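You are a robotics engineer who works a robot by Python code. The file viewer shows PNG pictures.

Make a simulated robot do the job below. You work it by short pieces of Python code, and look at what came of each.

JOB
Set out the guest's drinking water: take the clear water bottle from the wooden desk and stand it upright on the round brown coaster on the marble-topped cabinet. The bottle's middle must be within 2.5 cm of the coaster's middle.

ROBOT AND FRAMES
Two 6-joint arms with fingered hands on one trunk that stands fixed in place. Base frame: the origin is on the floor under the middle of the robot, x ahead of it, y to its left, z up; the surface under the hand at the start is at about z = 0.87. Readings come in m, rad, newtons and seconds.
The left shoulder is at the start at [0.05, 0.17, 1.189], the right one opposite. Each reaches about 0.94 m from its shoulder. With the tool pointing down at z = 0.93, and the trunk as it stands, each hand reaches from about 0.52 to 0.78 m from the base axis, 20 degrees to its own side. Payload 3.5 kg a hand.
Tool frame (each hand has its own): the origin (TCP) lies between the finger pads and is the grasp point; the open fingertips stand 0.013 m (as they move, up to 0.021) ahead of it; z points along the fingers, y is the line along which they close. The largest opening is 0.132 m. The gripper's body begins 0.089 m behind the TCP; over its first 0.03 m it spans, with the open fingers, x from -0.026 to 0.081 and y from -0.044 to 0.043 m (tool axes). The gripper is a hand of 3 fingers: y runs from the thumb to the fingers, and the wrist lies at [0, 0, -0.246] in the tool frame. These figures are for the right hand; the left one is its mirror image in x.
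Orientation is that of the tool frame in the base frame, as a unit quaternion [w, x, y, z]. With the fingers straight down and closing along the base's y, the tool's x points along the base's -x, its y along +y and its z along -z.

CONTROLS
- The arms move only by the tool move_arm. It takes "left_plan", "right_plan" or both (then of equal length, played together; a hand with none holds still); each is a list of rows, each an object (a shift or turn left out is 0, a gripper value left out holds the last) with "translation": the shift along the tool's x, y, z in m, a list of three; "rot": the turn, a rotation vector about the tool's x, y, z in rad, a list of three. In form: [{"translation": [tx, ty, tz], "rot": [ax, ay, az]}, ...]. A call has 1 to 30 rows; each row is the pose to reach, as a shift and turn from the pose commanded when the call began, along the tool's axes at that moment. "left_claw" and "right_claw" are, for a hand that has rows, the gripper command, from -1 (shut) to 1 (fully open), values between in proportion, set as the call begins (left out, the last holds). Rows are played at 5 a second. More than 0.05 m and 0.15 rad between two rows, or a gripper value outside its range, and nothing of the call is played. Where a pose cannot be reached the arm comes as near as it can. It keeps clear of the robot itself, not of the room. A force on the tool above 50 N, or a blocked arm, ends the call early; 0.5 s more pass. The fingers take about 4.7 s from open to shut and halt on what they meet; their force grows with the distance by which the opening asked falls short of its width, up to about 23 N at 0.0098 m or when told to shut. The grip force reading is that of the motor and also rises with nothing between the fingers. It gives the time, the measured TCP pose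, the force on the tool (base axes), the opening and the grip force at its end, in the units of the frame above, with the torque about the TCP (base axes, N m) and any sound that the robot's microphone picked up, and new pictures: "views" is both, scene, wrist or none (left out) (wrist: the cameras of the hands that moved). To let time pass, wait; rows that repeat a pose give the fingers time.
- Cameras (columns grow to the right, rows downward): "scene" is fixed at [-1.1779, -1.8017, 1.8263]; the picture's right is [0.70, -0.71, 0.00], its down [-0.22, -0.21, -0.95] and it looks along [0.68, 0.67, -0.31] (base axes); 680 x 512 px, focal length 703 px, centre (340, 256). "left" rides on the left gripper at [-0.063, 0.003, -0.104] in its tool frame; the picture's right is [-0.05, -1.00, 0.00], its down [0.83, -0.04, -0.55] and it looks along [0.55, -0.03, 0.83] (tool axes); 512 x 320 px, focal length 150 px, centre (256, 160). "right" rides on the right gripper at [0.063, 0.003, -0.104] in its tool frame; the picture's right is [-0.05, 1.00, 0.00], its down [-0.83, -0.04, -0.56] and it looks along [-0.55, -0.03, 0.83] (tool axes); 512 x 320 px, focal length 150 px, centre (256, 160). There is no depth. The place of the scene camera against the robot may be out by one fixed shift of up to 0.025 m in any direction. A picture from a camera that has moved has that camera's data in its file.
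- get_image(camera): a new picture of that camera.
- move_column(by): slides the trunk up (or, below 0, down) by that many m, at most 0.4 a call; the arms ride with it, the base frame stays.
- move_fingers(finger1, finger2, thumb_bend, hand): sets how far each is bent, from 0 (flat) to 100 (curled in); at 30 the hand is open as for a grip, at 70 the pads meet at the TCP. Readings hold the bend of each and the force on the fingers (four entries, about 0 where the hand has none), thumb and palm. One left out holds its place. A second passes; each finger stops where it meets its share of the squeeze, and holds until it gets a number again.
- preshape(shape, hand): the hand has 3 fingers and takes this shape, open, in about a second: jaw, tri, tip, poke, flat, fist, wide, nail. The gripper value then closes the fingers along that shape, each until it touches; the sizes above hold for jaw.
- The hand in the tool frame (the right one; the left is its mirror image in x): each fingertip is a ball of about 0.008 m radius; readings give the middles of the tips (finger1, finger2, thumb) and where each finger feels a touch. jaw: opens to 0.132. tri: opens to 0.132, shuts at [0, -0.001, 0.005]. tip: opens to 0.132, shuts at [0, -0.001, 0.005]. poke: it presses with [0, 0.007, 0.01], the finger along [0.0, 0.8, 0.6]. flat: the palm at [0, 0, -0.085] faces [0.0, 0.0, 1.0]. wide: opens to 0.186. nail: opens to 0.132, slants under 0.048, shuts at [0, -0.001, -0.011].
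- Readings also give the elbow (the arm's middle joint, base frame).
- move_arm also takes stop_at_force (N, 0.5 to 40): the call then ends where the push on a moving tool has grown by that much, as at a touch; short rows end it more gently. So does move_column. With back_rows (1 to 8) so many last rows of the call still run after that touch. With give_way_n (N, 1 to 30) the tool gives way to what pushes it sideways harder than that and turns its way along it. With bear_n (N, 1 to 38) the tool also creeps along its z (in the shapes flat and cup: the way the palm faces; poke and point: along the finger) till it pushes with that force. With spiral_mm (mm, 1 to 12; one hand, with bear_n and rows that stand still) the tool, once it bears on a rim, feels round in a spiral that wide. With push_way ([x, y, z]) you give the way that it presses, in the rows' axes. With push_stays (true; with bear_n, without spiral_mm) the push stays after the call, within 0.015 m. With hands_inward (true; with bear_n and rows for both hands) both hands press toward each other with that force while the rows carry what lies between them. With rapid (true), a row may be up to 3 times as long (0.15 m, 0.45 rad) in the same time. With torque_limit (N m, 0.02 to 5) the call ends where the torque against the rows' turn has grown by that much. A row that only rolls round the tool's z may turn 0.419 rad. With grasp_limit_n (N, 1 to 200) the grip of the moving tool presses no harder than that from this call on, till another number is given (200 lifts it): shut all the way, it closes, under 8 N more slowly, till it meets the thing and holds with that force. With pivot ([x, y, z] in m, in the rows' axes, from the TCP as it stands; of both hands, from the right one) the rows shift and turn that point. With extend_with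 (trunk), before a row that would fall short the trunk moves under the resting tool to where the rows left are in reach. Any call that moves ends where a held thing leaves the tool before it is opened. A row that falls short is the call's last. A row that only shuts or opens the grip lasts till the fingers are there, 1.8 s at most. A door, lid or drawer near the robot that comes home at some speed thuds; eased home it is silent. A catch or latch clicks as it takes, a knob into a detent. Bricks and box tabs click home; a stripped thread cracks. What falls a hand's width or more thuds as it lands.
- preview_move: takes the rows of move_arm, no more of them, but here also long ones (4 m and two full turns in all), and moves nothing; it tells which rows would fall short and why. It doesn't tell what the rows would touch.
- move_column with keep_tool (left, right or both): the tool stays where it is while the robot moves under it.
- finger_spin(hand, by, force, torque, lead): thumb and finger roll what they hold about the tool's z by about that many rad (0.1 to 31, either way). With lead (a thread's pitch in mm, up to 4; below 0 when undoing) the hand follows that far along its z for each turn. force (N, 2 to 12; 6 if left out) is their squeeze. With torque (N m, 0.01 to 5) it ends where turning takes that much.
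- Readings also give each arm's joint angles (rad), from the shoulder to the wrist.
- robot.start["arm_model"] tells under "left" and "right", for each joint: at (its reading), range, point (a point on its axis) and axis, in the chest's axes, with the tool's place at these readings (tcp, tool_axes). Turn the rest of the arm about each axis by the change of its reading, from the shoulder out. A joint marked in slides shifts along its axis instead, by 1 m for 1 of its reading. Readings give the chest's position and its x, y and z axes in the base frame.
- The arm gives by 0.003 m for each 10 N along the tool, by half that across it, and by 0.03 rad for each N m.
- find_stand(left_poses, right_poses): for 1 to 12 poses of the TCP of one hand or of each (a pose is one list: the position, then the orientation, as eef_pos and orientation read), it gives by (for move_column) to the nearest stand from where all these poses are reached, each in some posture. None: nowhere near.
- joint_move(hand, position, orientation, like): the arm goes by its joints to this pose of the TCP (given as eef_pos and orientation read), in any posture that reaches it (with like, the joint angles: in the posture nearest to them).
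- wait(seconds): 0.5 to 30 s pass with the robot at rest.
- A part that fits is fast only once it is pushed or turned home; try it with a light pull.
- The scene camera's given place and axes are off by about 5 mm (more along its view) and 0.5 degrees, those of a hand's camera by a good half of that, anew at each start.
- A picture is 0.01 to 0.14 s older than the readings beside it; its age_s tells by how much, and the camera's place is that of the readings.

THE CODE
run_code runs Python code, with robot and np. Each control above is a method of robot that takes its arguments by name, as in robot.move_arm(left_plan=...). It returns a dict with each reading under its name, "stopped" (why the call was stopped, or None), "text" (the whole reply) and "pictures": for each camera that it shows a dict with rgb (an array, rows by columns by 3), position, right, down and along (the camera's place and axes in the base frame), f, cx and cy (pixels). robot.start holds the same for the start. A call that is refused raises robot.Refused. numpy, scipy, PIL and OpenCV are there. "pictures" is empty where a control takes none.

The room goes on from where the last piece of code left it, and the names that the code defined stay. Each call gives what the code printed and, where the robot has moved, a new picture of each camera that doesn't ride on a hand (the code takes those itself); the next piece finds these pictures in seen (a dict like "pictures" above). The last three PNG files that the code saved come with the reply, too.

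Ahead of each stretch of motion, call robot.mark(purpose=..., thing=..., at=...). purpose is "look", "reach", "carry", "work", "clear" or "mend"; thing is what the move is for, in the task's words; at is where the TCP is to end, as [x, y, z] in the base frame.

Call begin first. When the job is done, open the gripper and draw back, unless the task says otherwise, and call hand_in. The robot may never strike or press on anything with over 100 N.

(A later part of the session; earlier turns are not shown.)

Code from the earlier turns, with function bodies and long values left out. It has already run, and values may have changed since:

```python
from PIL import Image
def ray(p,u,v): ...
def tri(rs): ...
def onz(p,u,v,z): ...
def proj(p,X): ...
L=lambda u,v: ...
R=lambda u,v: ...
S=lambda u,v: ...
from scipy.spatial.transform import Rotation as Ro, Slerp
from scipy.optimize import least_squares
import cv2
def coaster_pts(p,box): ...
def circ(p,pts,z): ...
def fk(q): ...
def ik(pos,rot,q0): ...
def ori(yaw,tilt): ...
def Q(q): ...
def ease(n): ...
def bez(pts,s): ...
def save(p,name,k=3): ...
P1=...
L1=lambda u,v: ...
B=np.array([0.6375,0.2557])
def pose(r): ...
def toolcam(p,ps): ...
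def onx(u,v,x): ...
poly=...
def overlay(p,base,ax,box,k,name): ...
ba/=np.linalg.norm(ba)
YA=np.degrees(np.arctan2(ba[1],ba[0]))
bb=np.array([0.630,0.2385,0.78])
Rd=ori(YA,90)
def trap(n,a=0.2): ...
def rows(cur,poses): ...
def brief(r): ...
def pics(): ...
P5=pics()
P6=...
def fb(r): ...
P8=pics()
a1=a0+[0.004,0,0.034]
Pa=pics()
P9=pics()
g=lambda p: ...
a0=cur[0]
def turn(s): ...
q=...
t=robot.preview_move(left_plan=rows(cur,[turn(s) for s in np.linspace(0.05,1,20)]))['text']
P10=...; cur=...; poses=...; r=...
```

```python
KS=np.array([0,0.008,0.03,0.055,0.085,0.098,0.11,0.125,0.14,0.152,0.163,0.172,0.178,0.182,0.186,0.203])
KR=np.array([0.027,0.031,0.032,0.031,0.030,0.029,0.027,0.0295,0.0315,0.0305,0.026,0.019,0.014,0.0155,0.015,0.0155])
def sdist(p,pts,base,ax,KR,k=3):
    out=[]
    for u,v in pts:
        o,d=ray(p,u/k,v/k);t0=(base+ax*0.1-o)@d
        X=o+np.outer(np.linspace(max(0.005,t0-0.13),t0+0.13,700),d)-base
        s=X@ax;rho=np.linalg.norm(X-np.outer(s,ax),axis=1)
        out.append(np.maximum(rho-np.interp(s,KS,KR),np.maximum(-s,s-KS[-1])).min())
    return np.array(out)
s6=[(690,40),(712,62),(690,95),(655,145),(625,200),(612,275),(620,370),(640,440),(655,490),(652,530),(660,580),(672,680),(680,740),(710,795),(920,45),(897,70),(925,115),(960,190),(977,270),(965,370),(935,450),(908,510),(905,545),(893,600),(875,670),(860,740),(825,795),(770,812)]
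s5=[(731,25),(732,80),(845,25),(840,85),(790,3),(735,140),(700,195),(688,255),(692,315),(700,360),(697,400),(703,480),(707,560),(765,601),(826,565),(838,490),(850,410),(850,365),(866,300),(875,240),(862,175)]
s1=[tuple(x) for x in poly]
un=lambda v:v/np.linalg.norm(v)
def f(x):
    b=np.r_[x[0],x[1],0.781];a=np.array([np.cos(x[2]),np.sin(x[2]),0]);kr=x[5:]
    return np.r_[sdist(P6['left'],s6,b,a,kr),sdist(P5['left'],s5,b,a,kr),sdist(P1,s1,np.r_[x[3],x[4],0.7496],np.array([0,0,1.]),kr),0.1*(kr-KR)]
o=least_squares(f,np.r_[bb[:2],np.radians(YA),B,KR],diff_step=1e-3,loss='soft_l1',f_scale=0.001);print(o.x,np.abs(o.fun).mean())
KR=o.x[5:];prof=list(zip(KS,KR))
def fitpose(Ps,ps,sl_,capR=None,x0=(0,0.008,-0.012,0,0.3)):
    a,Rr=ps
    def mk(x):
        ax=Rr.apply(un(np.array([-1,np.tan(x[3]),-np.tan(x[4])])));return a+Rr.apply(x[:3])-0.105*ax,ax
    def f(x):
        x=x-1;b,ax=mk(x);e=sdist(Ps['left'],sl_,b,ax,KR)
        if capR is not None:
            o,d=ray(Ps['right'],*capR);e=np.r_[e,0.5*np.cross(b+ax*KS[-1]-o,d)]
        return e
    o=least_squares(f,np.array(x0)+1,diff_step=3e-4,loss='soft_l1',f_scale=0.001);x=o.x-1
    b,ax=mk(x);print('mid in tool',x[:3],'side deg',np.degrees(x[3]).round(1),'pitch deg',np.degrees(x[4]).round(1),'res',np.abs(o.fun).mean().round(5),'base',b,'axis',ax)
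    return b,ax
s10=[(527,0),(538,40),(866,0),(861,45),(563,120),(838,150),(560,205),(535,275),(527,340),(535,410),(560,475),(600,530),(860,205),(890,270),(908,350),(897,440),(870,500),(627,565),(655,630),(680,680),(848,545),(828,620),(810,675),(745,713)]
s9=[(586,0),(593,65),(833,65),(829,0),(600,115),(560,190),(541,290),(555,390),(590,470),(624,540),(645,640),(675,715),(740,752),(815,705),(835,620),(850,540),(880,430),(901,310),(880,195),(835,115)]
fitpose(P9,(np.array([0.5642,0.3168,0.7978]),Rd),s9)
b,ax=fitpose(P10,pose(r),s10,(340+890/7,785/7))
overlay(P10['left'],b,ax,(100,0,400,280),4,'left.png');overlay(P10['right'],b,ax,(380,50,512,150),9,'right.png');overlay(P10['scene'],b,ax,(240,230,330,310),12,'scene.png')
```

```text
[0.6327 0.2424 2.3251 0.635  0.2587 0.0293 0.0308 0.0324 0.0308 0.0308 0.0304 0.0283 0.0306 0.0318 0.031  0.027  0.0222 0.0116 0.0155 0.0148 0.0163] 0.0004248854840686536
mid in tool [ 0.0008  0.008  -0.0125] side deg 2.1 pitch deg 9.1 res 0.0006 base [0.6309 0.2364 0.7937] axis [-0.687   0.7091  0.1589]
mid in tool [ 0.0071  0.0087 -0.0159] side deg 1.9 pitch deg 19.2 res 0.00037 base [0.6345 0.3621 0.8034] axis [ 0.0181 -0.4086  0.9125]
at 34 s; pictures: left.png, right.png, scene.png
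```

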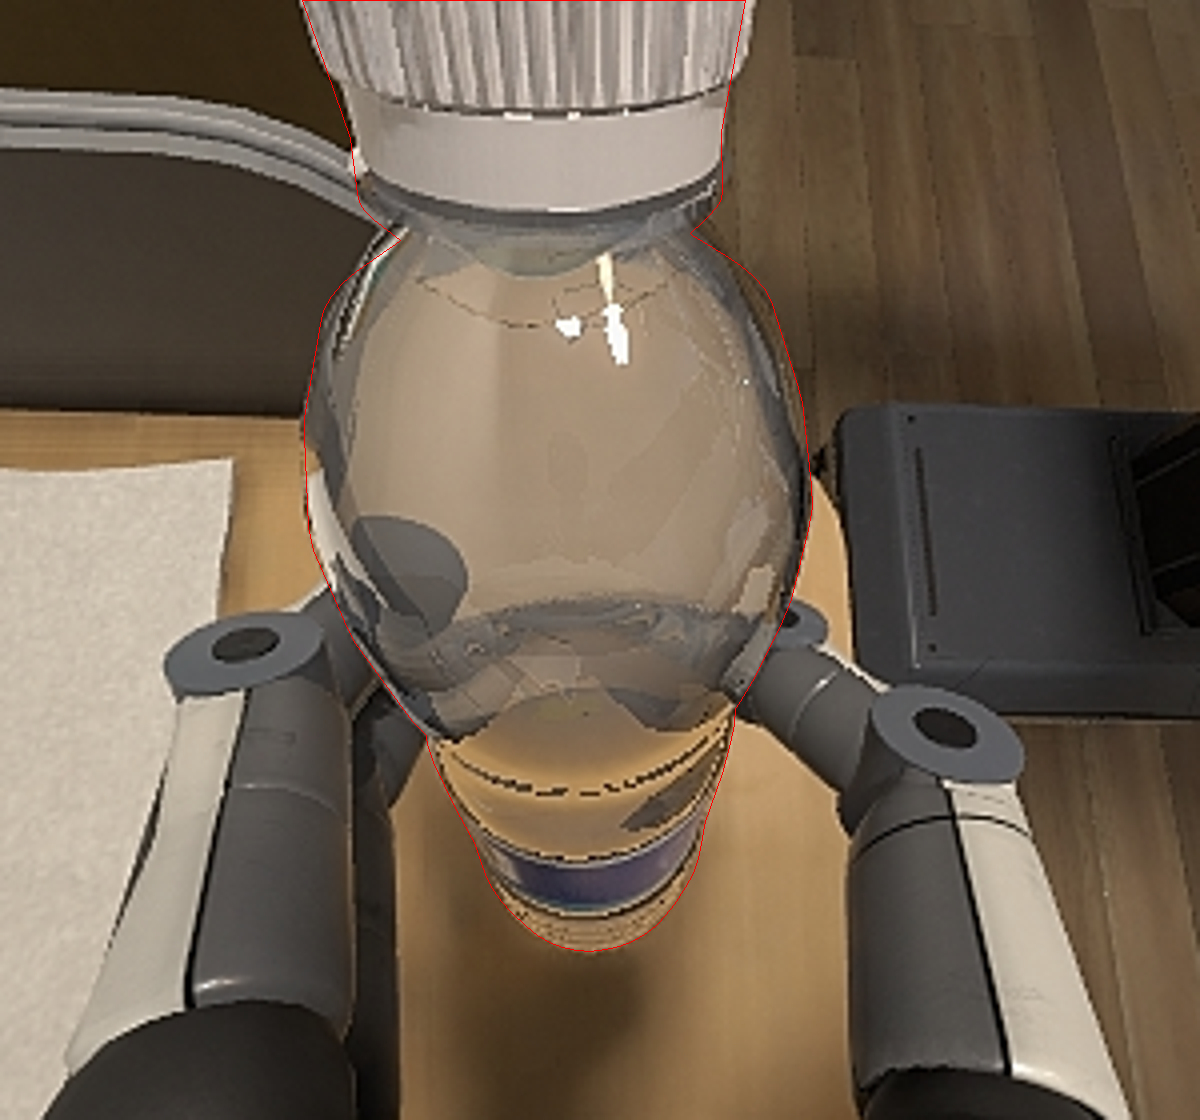

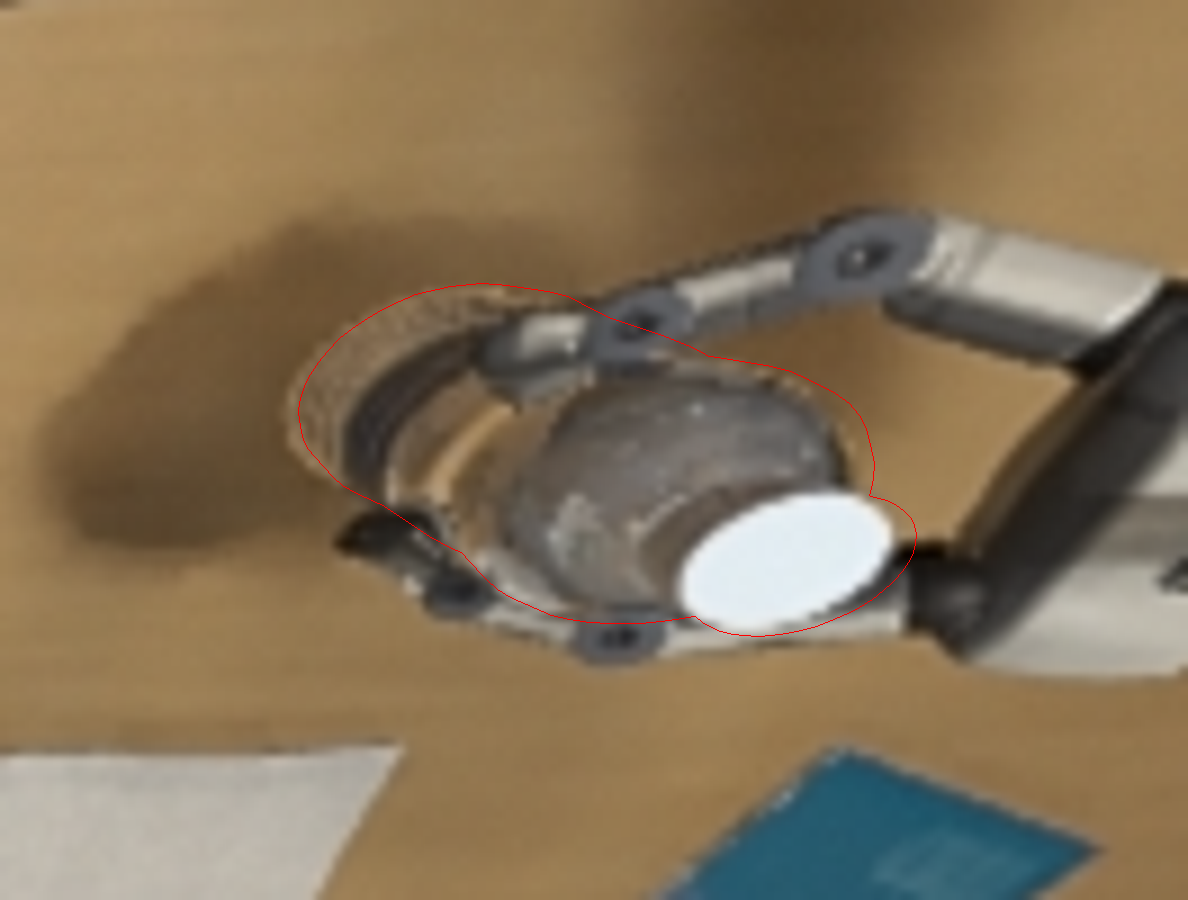

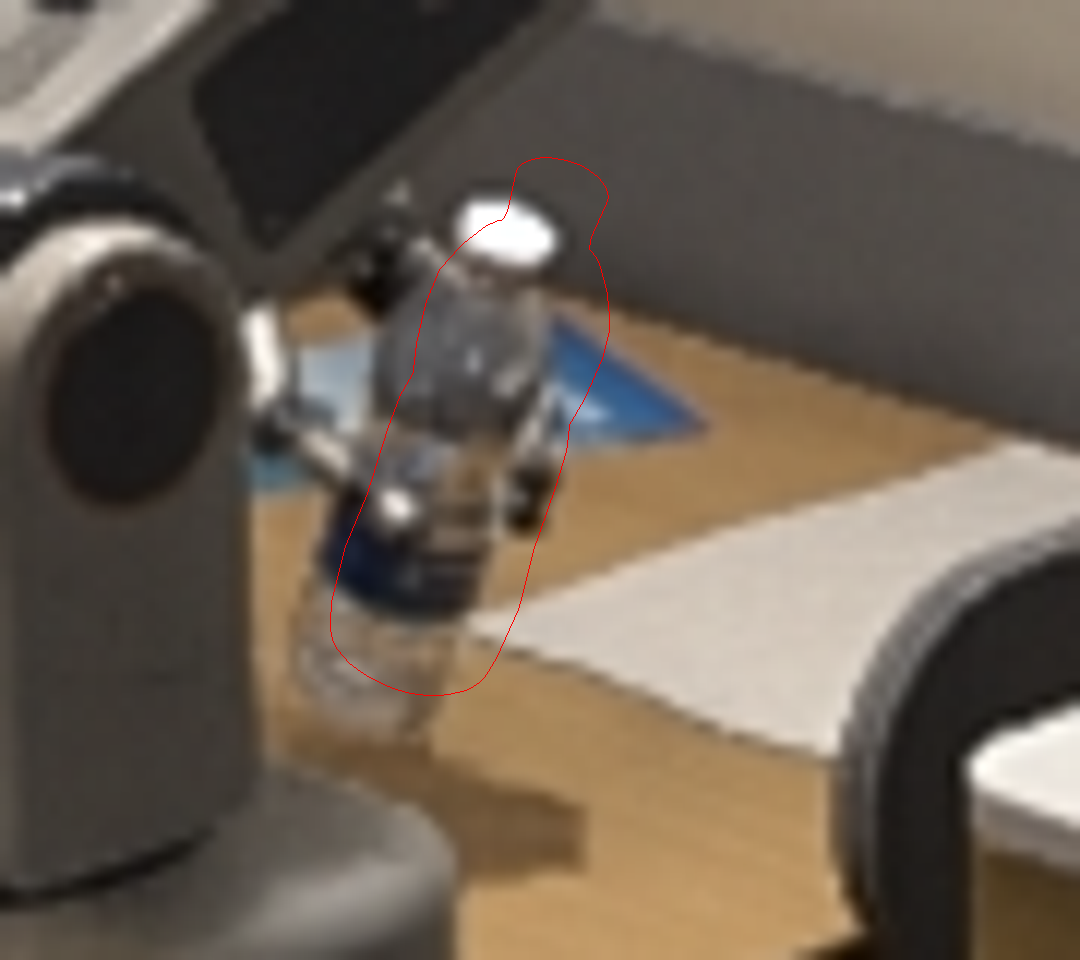

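```python
ps=pose(r);bt=ps[1].inv().apply(b-ps[0]);at=ps[1].inv().apply(ax);print(bt,at)
def upright(yaw,bt,at,base):
    R0=ori(yaw,np.degrees(np.arctan2(-at[2],-at[0])));a=R0.apply(at);c=np.cross(a,[0,0,1])
    R1=Ro.from_rotvec(c)*R0
    return np.array(base)-R1.apply(bt),R1
for Bn in ([0.64,0.325],[0.65,0.32]):
  for yaw in (-58,-63,-68):
    for tl in (0,4):
        T=upright(yaw,bt,at,[*Bn,0.7496]);Rn=ori(yaw,tl);Gn=np.r_[Bn,0.86]+0.055*Rn.apply([0,0,1])
        print(Bn,yaw,tl,ik(*T,np.array(r['left_joint angles'])).round(2),ik(Gn,Rn,np.array(r['left_joint angles'])).round(2),robot.preview_move(left_plan=rows(cur,[T,(Gn,Rn)]))['text'][:110].split('\n')[0])
```

```text
[0.1062 0.0055 0.0187] [-0.9438  0.0307 -0.3291]
[0.64, 0.325] -58 0 [ 0.62  1.16  0.    0.2   1.24 -1.48 -0.44] [ 0.58  1.06 -0.    0.25  1.56 -1.59 -0.51] every row is in reach
[0.64, 0.325] -58 4 [ 0.62  1.16  0.    0.2   1.24 -1.48 -0.44] [ 0.57  1.07 -0.    0.24  1.5  -1.55 -0.5 ] every row is in reach
[0.64, 0.325] -63 0 [ 0.62  1.17 -0.    0.22  1.21 -1.56 -0.46] [ 0.57  1.07 -0.    0.26  1.52 -1.66 -0.5 ] every row is in reach
[0.64, 0.325] -63 4 [ 0.62  1.17 -0.    0.22  1.21 -1.56 -0.46] [ 0.57  1.09  0.    0.26  1.46 -1.63 -0.49] every row is in reach
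[0.64, 0.325] -68 0 [ 0.61  1.18  0.    0.24  1.18 -1.63 -0.47] [ 0.57  1.08  0.    0.28  1.48 -1.74 -0.5 ] every row is in reach
[0.64, 0.325] -68 4 [ 0.61  1.18  0.    0.24  1.18 -1.63 -0.47] [ 0.57  1.1  -0.    0.27  1.42 -1.7  -0.49] every row is in reach
[0.65, 0.32] -58 0 [ 0.6   1.16 -0.    0.21  1.25 -1.47 -0.43] [ 0.56  1.06 -0.    0.25  1.57 -1.57 -0.51] every row is in reach
[0.65, 0.32] -58 4 [ 0.6   1.16 -0.    0.21  1.25 -1.47 -0.43] [ 0.56  1.08  0.    0.25  1.51 -1.54 -0.49] every row is in reach
[0.65, 0.32] -63 0 [ 0.6   1.17  0.    0.23  1.22 -1.55 -0.45] [ 0.56  1.07  0.    0.27  1.53 -1.65 -0.5 ] every row is in reach
[0.65, 0.32] -63 4 [ 0.6   1.17  0.    0.23  1.22 -1.55 -0.45] [ 0.56  1.09  0.    0.26  1.47 -1.62 -0.49] every row is in reach
[0.65, 0.32] -68 0 [ 0.6   1.18  0.    0.24  1.18 -1.62 -0.47] [ 0.55  1.08 -0.    0.28  1.49 -1.72 -0.49] left hand would fall short: row 2 (row 2: joint 3 at its end (1 is at the shoulder); short by 0.004 m and 0.03
[0.65, 0.32] -68 4 [ 0.6   1.18  0.    0.24  1.18 -1.62 -0.47] [ 0.55  1.1   0.    0.28  1.43 -1.69 -0.48] every row is in reach
at 34 s; pictures: scene
```

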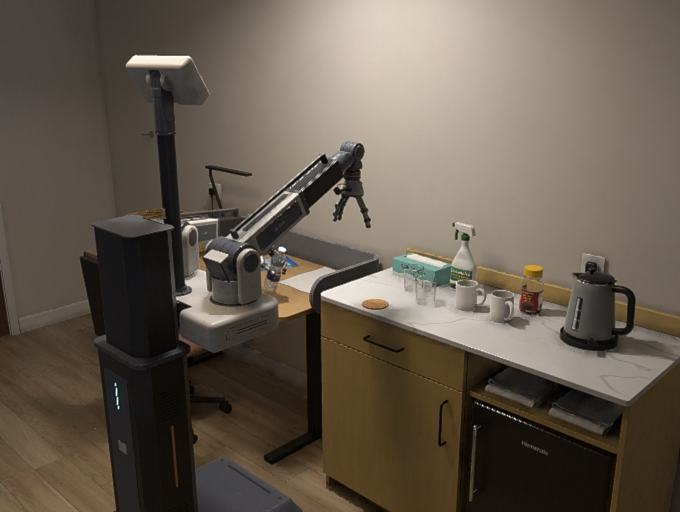

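```python
Bn=np.array([0.64,0.325])
T=upright(-65,bt,at,[*Bn,0.7495])
sl=Slerp([0,1],Ro.concatenate([cur[1],T[1]]))
poses=[(cur[0]+(T[0]-cur[0])*s,sl(min(1,s))) for s in ease(9)]
print([round(float((a+R_.apply(bt))[2]-0.03*np.linalg.norm(R_.apply(at)[:2])),4) for a,R_ in poses])
robot.mark(purpose='mend',thing='clear water bottle',at=T[0].tolist())
r=robot.move_arm(left_plan=rows(cur,poses));fb(r);cur=poses[-1];print(r['left_eef_pos'])
P11=pics();ps=pose(r);b=ps[0]+ps[1].apply(bt);ax=ps[1].apply(at)
overlay(P11['left'],b,ax,(0,0,512,320),3,'left.png');overlay(P11['right'],b,ax,(380,50,512,150),9,'right.png');overlay(P11['scene'],b,ax,(240,235,330,315),12,'scene.png')
```

```text
[0.7894, 0.785, 0.7787, 0.7717, 0.7647, 0.7586, 0.7538, 0.7506, 0.7495]
36.0 None gap 0.0357 bend [55.0, 51.0, 68.0] F [4.8, 7.3, 0.0, 0.0, 12.3, 0.1] tips [[-0.0122, 0.0307, 0.0083], [0.0122, 0.0359, 0.0118], [-0.0007, -0.0178, 0.0072]] touch [[-0.0112, 0.0313, -0.0032], [0.0122, 0.035, -0.001], [0.0016, -0.0151, -0.0019]] force [-0.4, -1.0, -4.6] [-0.07, 0.03, 0.0]
[0.6393, 0.3061, 0.8572]
at 36 s; pictures: scene, left.png, right.png, scene.png
```

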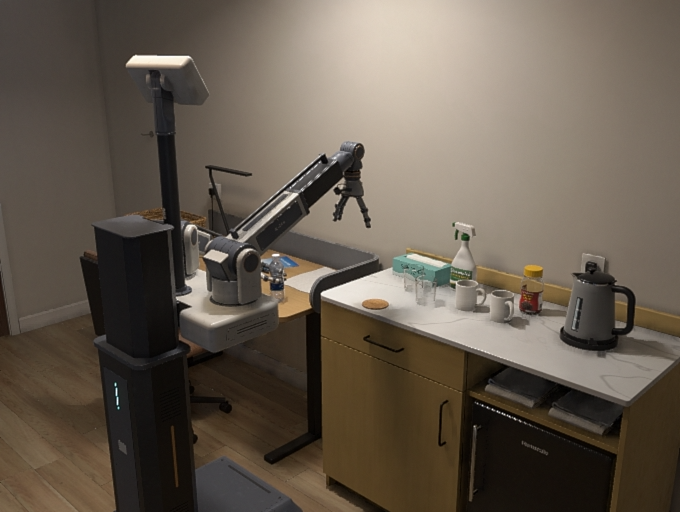

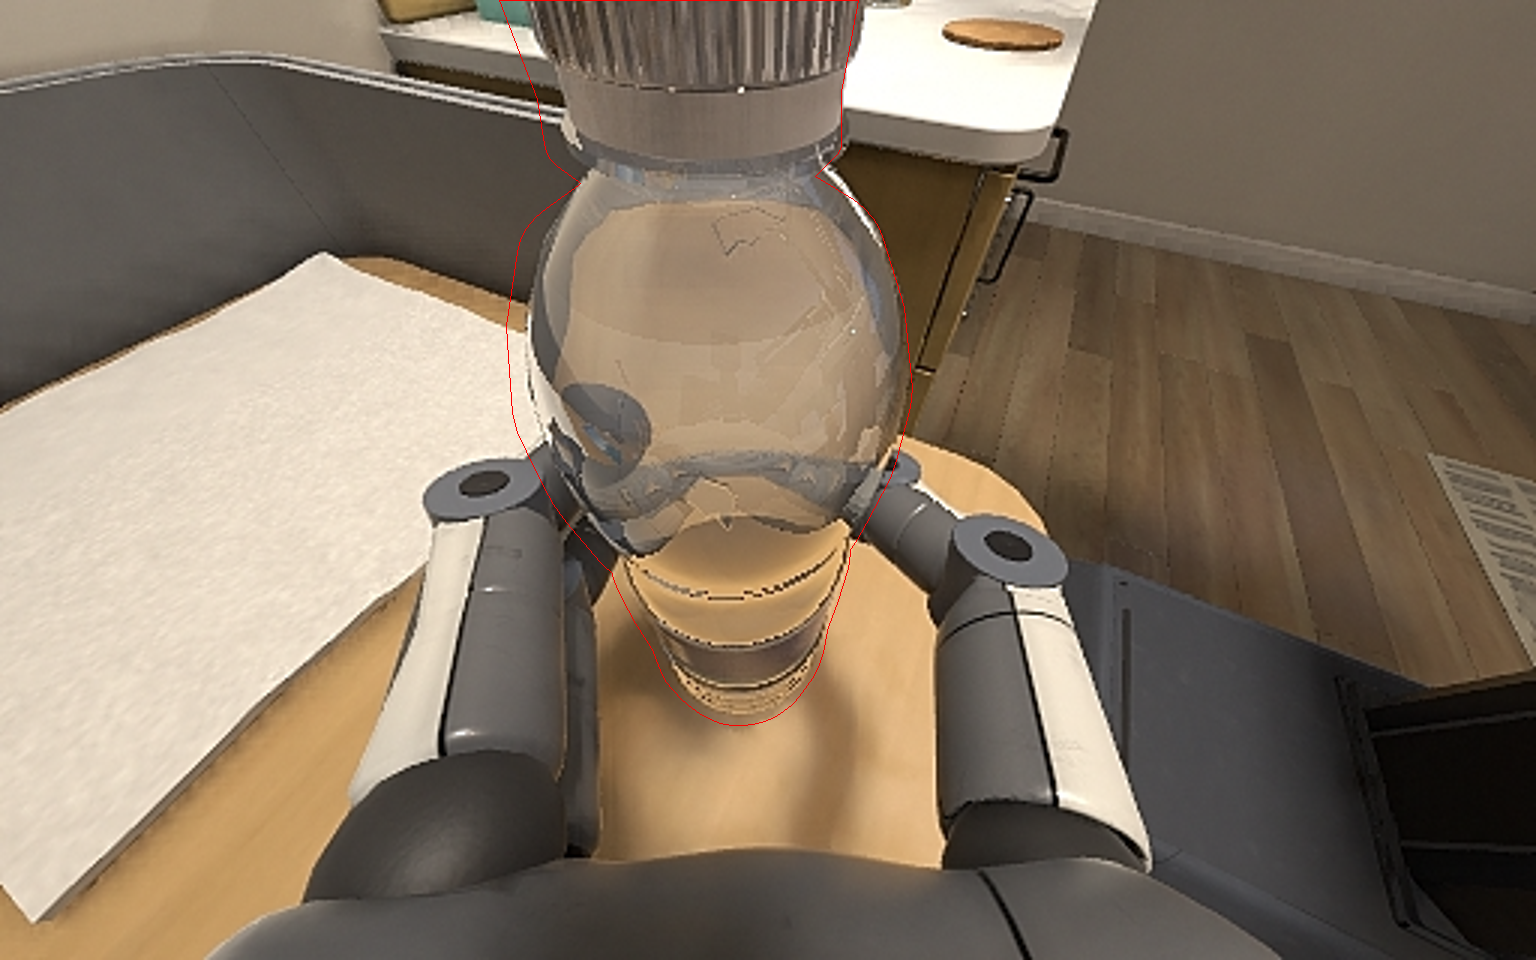

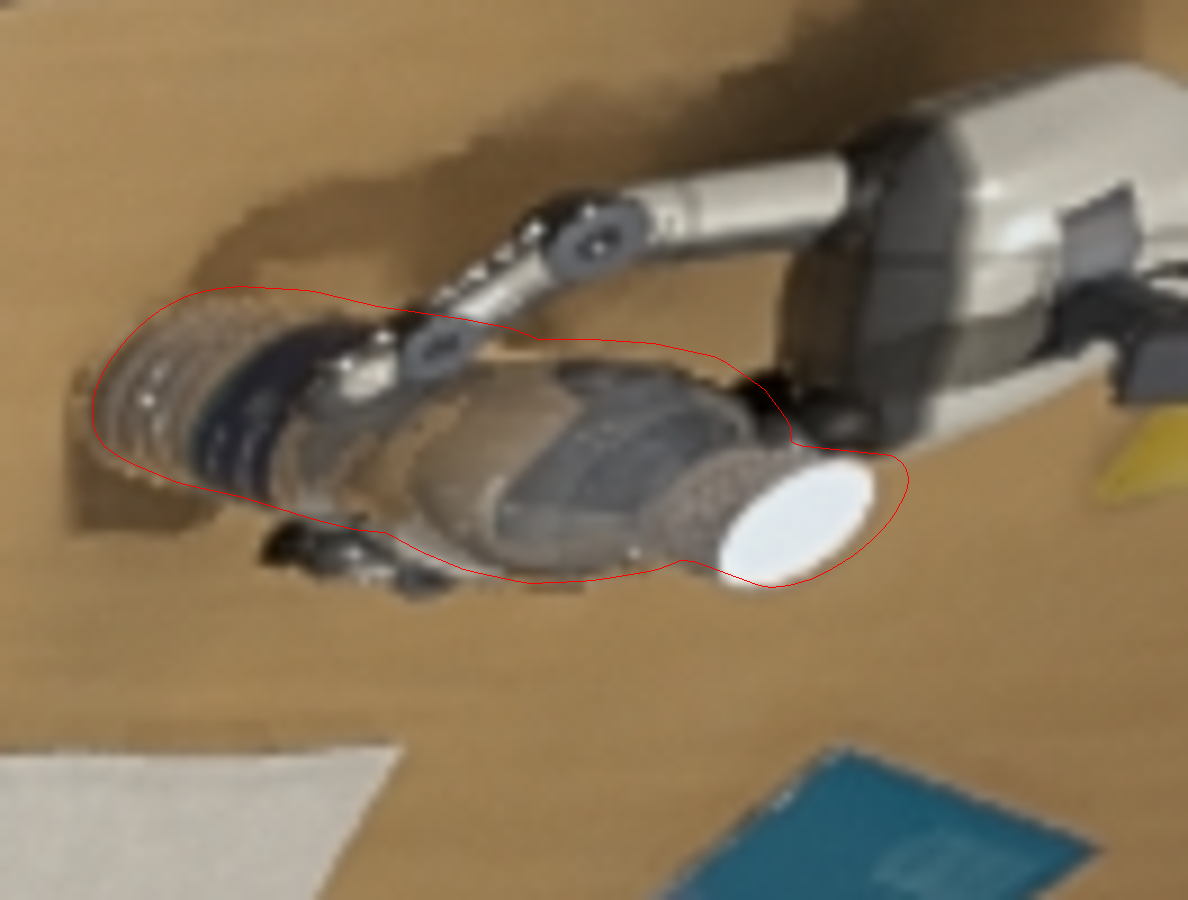

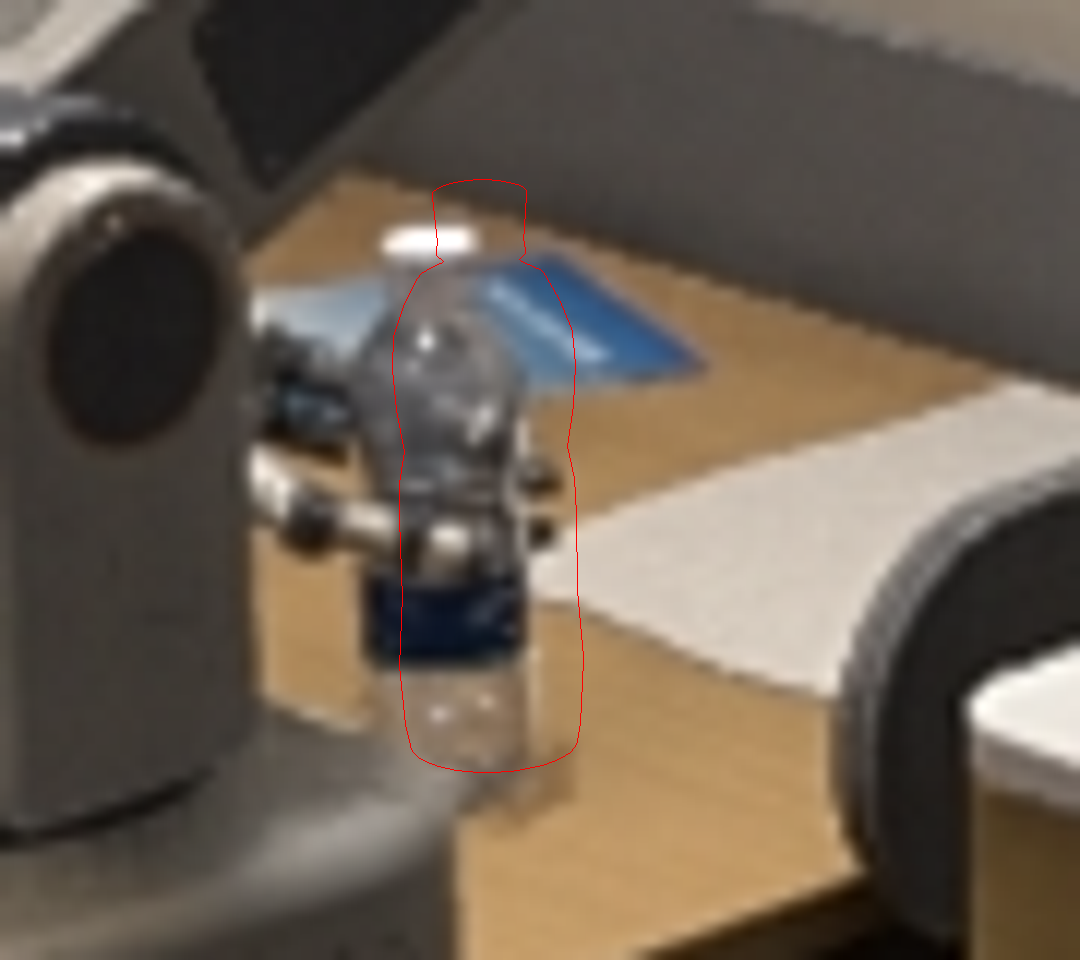

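```python
poses=[(cur[0]-[0,0,z],cur[1]) for z in np.arange(0.001,0.0071,0.001)]
r=robot.move_arm(left_plan=rows(cur,poses),stop_at_force=4.0);fb(r);print(r['left_eef_pos'],cur[0])
P12=pics();save(P12['left'],'left.png')
```

```text
37.5 stopped in row 5 (left hand): the force on the tool changed by as much as was asked; the commanded pose now lies on the row's line, as far along as the tool got gap 0.0357 bend [55.0, 51.0, 68.0] F [5.3, 7.9, 0.1, 0.0, 12.6, 0.0] tips [[-0.0122, 0.0307, 0.0083], [0.0122, 0.0359, 0.0118], [-0.0007, -0.0178, 0.0072]] touch [[-0.011, 0.0312, -0.0027], [0.0117, 0.0353, -0.0007], [0.0004, -0.0156, -0.0025]] force [1.4, -0.3, 0.8] [-0.07, -0.01, 0.01]
[0.6406, 0.3061, 0.855] [0.6394 0.3056 0.8557]
at 37 s; pictures: scene, left.png
```

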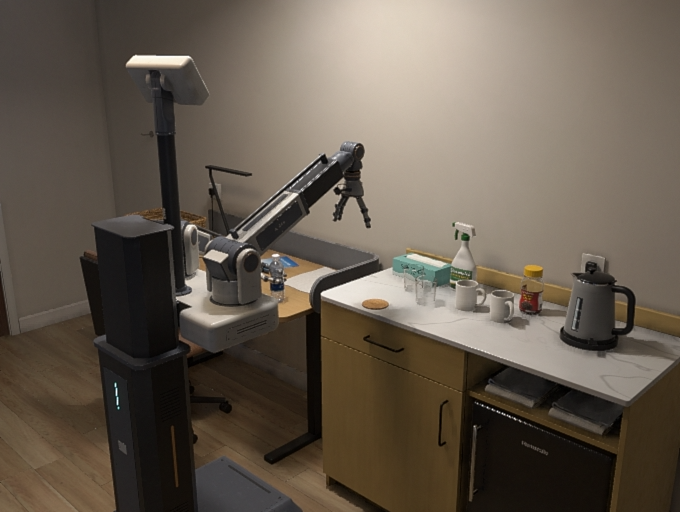

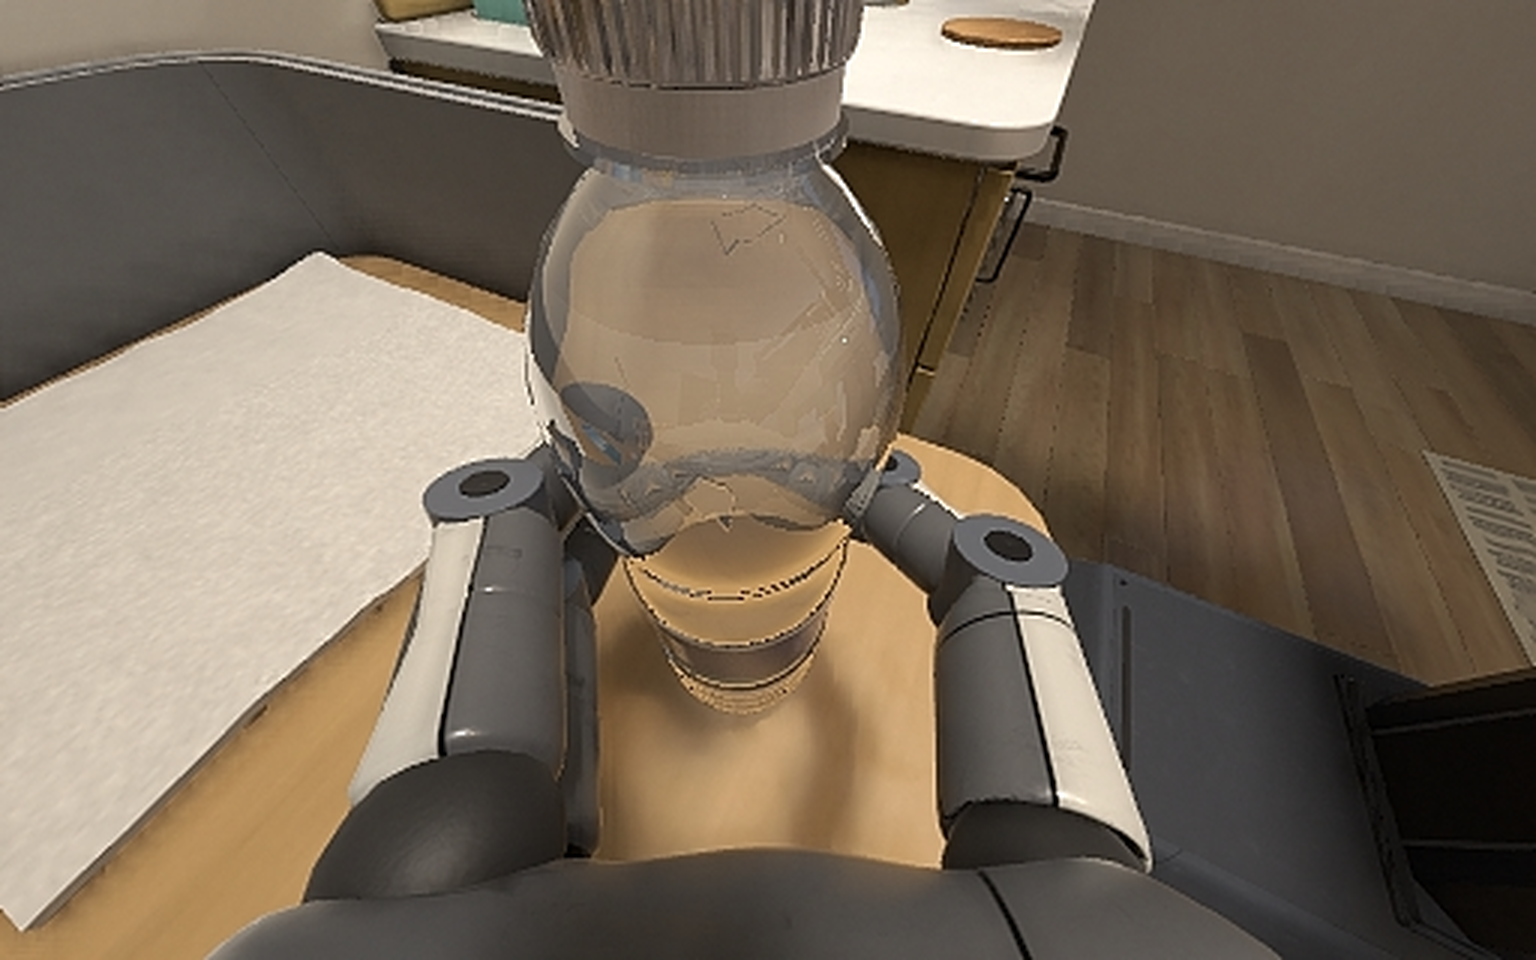

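```python
cur=(np.r_[cur[0][:2],0.855],cur[1])
r=robot.move_fingers(finger1=41,finger2=41,thumb_bend=49,hand='left');fb(r);print(r['left_eef_pos'],r['left_orientation'])
P13=pics();b=np.r_[Bn+[0.001,-0.001],0.7496];ax=np.array([0,0,1.])
overlay(P13['left'],b,ax,(0,0,512,320),3,'left.png');overlay(P13['right'],b,ax,(380,50,512,150),9,'right.png')
```

```text
38.7 None gap 0.085 bend [41.0, 39.0, 45.0] F [0.0, 0.0, 0.0, 0.0, 0.0, 0.0] tips [[-0.0119, 0.0557, 0.0048], [0.0116, 0.0597, 0.0052], [0.0, -0.0435, 0.0048]] touch None force [0.24, -0.33, 0.12] [0.02, 0.0, -0.03]
[0.6403, 0.3064, 0.8552] [0.494, 0.447, 0.683, -0.299]
at 39 s; pictures: scene, left.png, right.png
```

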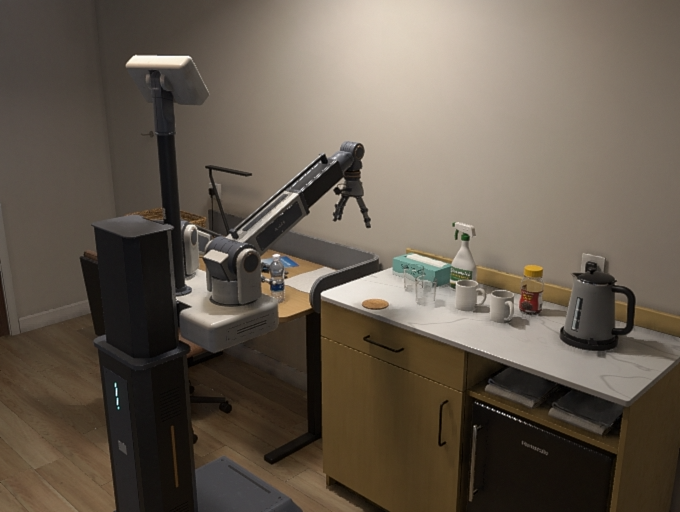

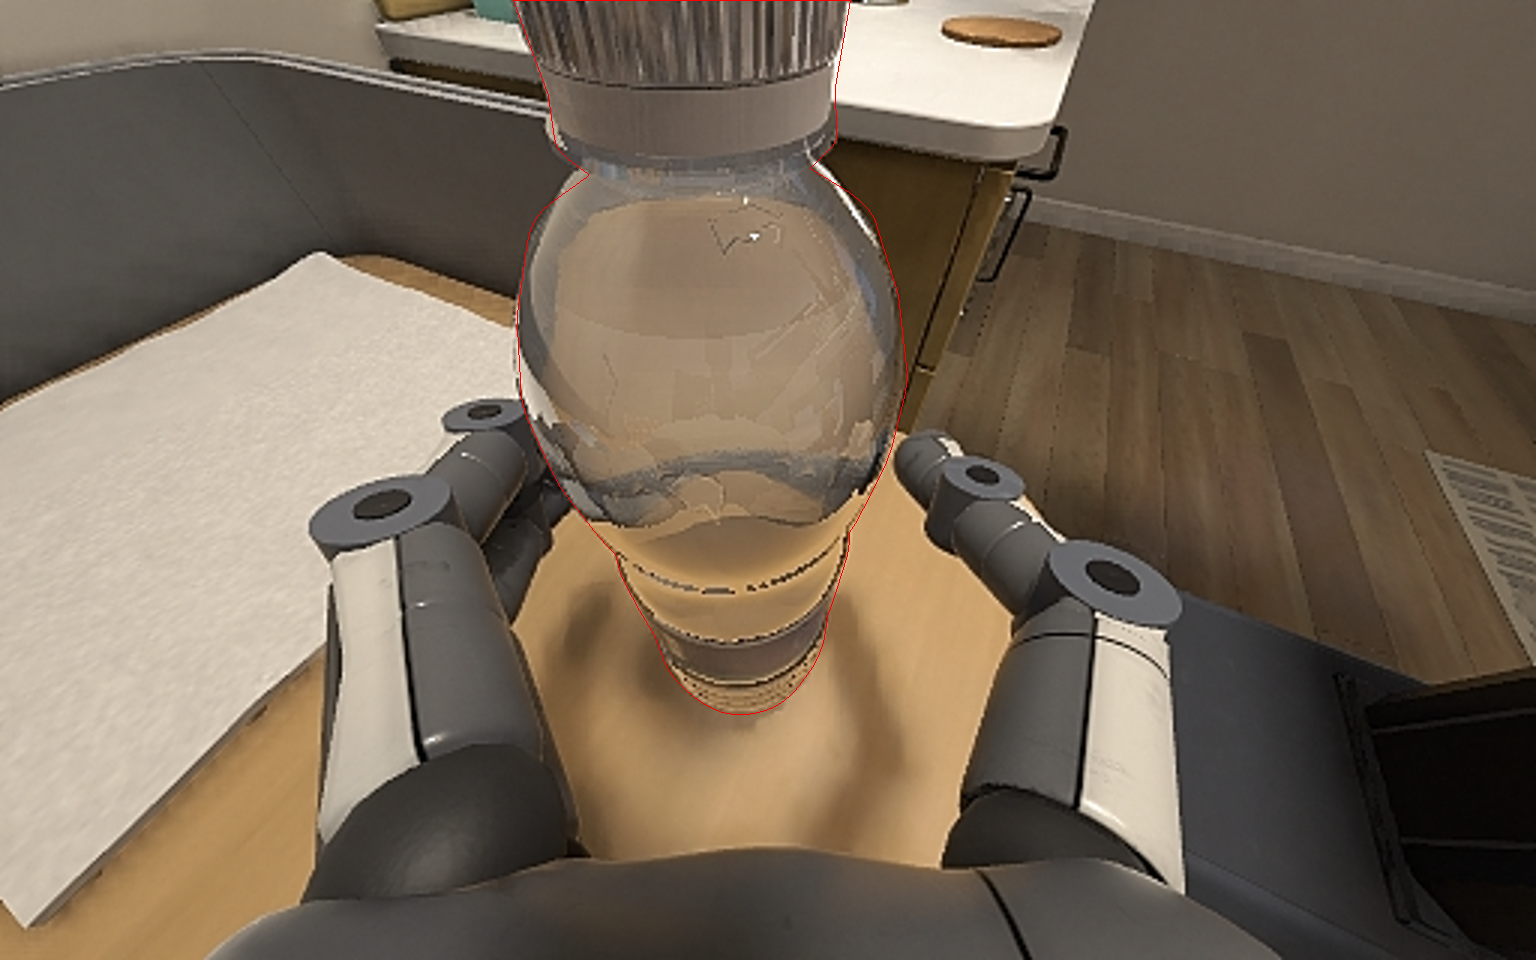

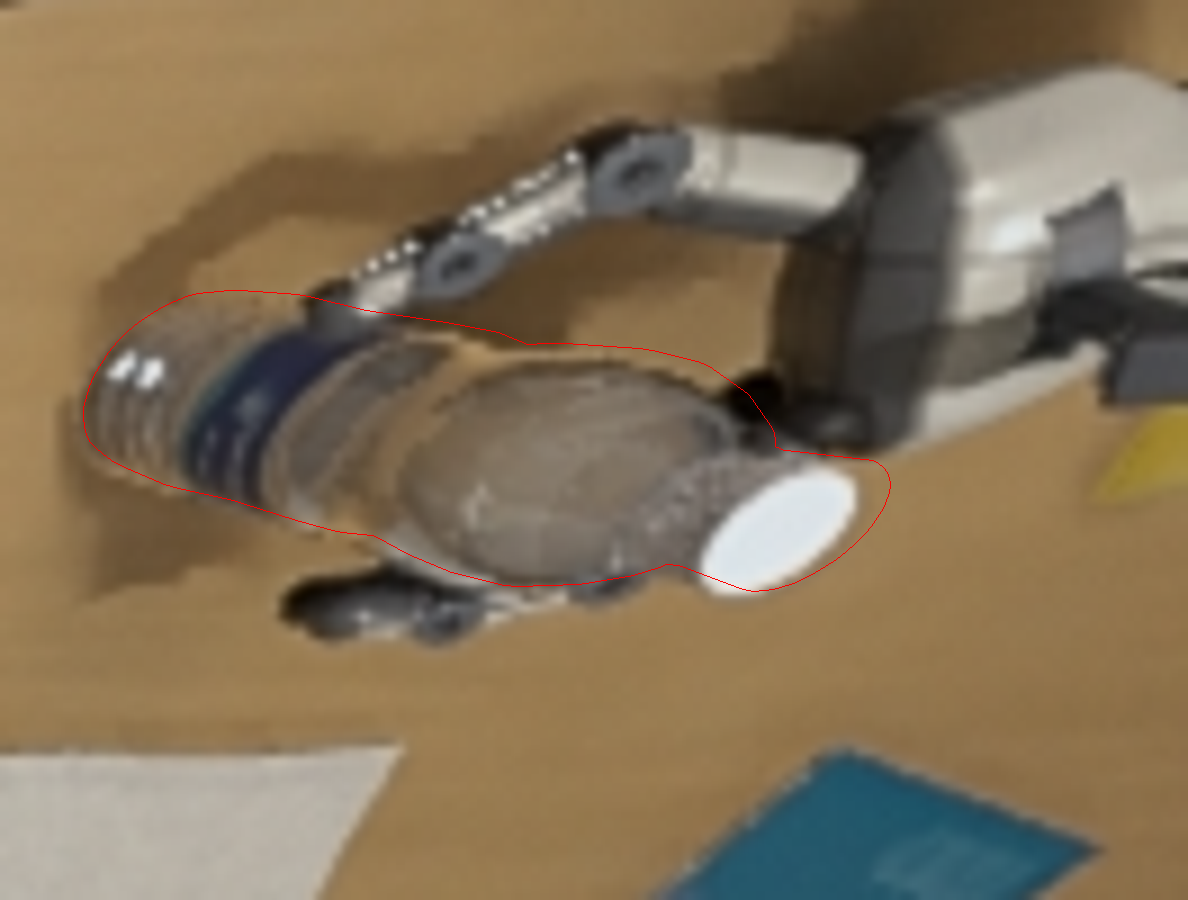

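```python
Bn=np.array([0.6412,0.324])
Rn=ori(-63,2);Gn=np.r_[Bn,0.861]-Rn.apply([0,-0.002,-0.046])
sl=Slerp([0,1],Ro.concatenate([cur[1],Rn]))
poses=[(cur[0]+(Gn-cur[0])*s,sl(min(1,s))) for s in ease(7)]
t=robot.preview_move(left_plan=rows(cur,poses))['text'];print(t)
if t.startswith('every row'):
    robot.mark(purpose='mend',thing='clear water bottle',at=Gn.tolist())
    r=robot.move_arm(left_plan=rows(cur,poses));fb(r);cur=poses[-1];print(r['left_eef_pos'],Gn)
    Pb=pics();overlay(Pb['left'],np.r_[Bn,0.7496],ax,(0,0,512,320),2,'before.png')
    if r['stopped'] is None and max(r['left_finger forces'])<0.5:
        r=robot.move_arm(left_plan=[{'translation':[0,0,0]}]*2,left_claw=-1);fb(r)
    P14=pics()
    overlay(P14['left'],np.r_[Bn,0.7496],ax,(0,0,512,320),3,'left.png');overlay(P14['right'],np.r_[Bn,0.7496],ax,(380,50,512,150),9,'right.png')
```

```text
every row is in reach
left fingertips at the last pose, as now bent (base frame): [[0.717, 0.304, 0.871], [0.721, 0.306, 0.847], [0.628, 0.259, 0.859]]
40.4 None gap 0.0855 bend [41.0, 41.0, 45.0] F [0.0, 0.1, 0.1, 0.0, 0.1, 0.1] tips [[-0.0119, 0.0557, 0.0048], [0.012, 0.0561, 0.0043], [0.0, -0.0435, 0.0048]] touch None force [-0.3, 0.0, 0.4] [0.02, 0.0, -0.03]
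[0.6646, 0.2841, 0.8599] [0.6639 0.2839 0.8594]
41.3 None gap 0.0791 bend [47.0, 47.0, 45.0] F [0.1, 0.0, 0.1, 0.0, 0.0, 0.0] tips [[-0.0119, 0.0451, 0.0053], [0.0109, 0.0455, 0.0056], [-0.0006, -0.049, 0.0034]] touch None force [0.09, -0.12, -0.14] [-0.05, -0.04, -0.02]
at 42 s; pictures: scene, before.png, left.png, right.png
```

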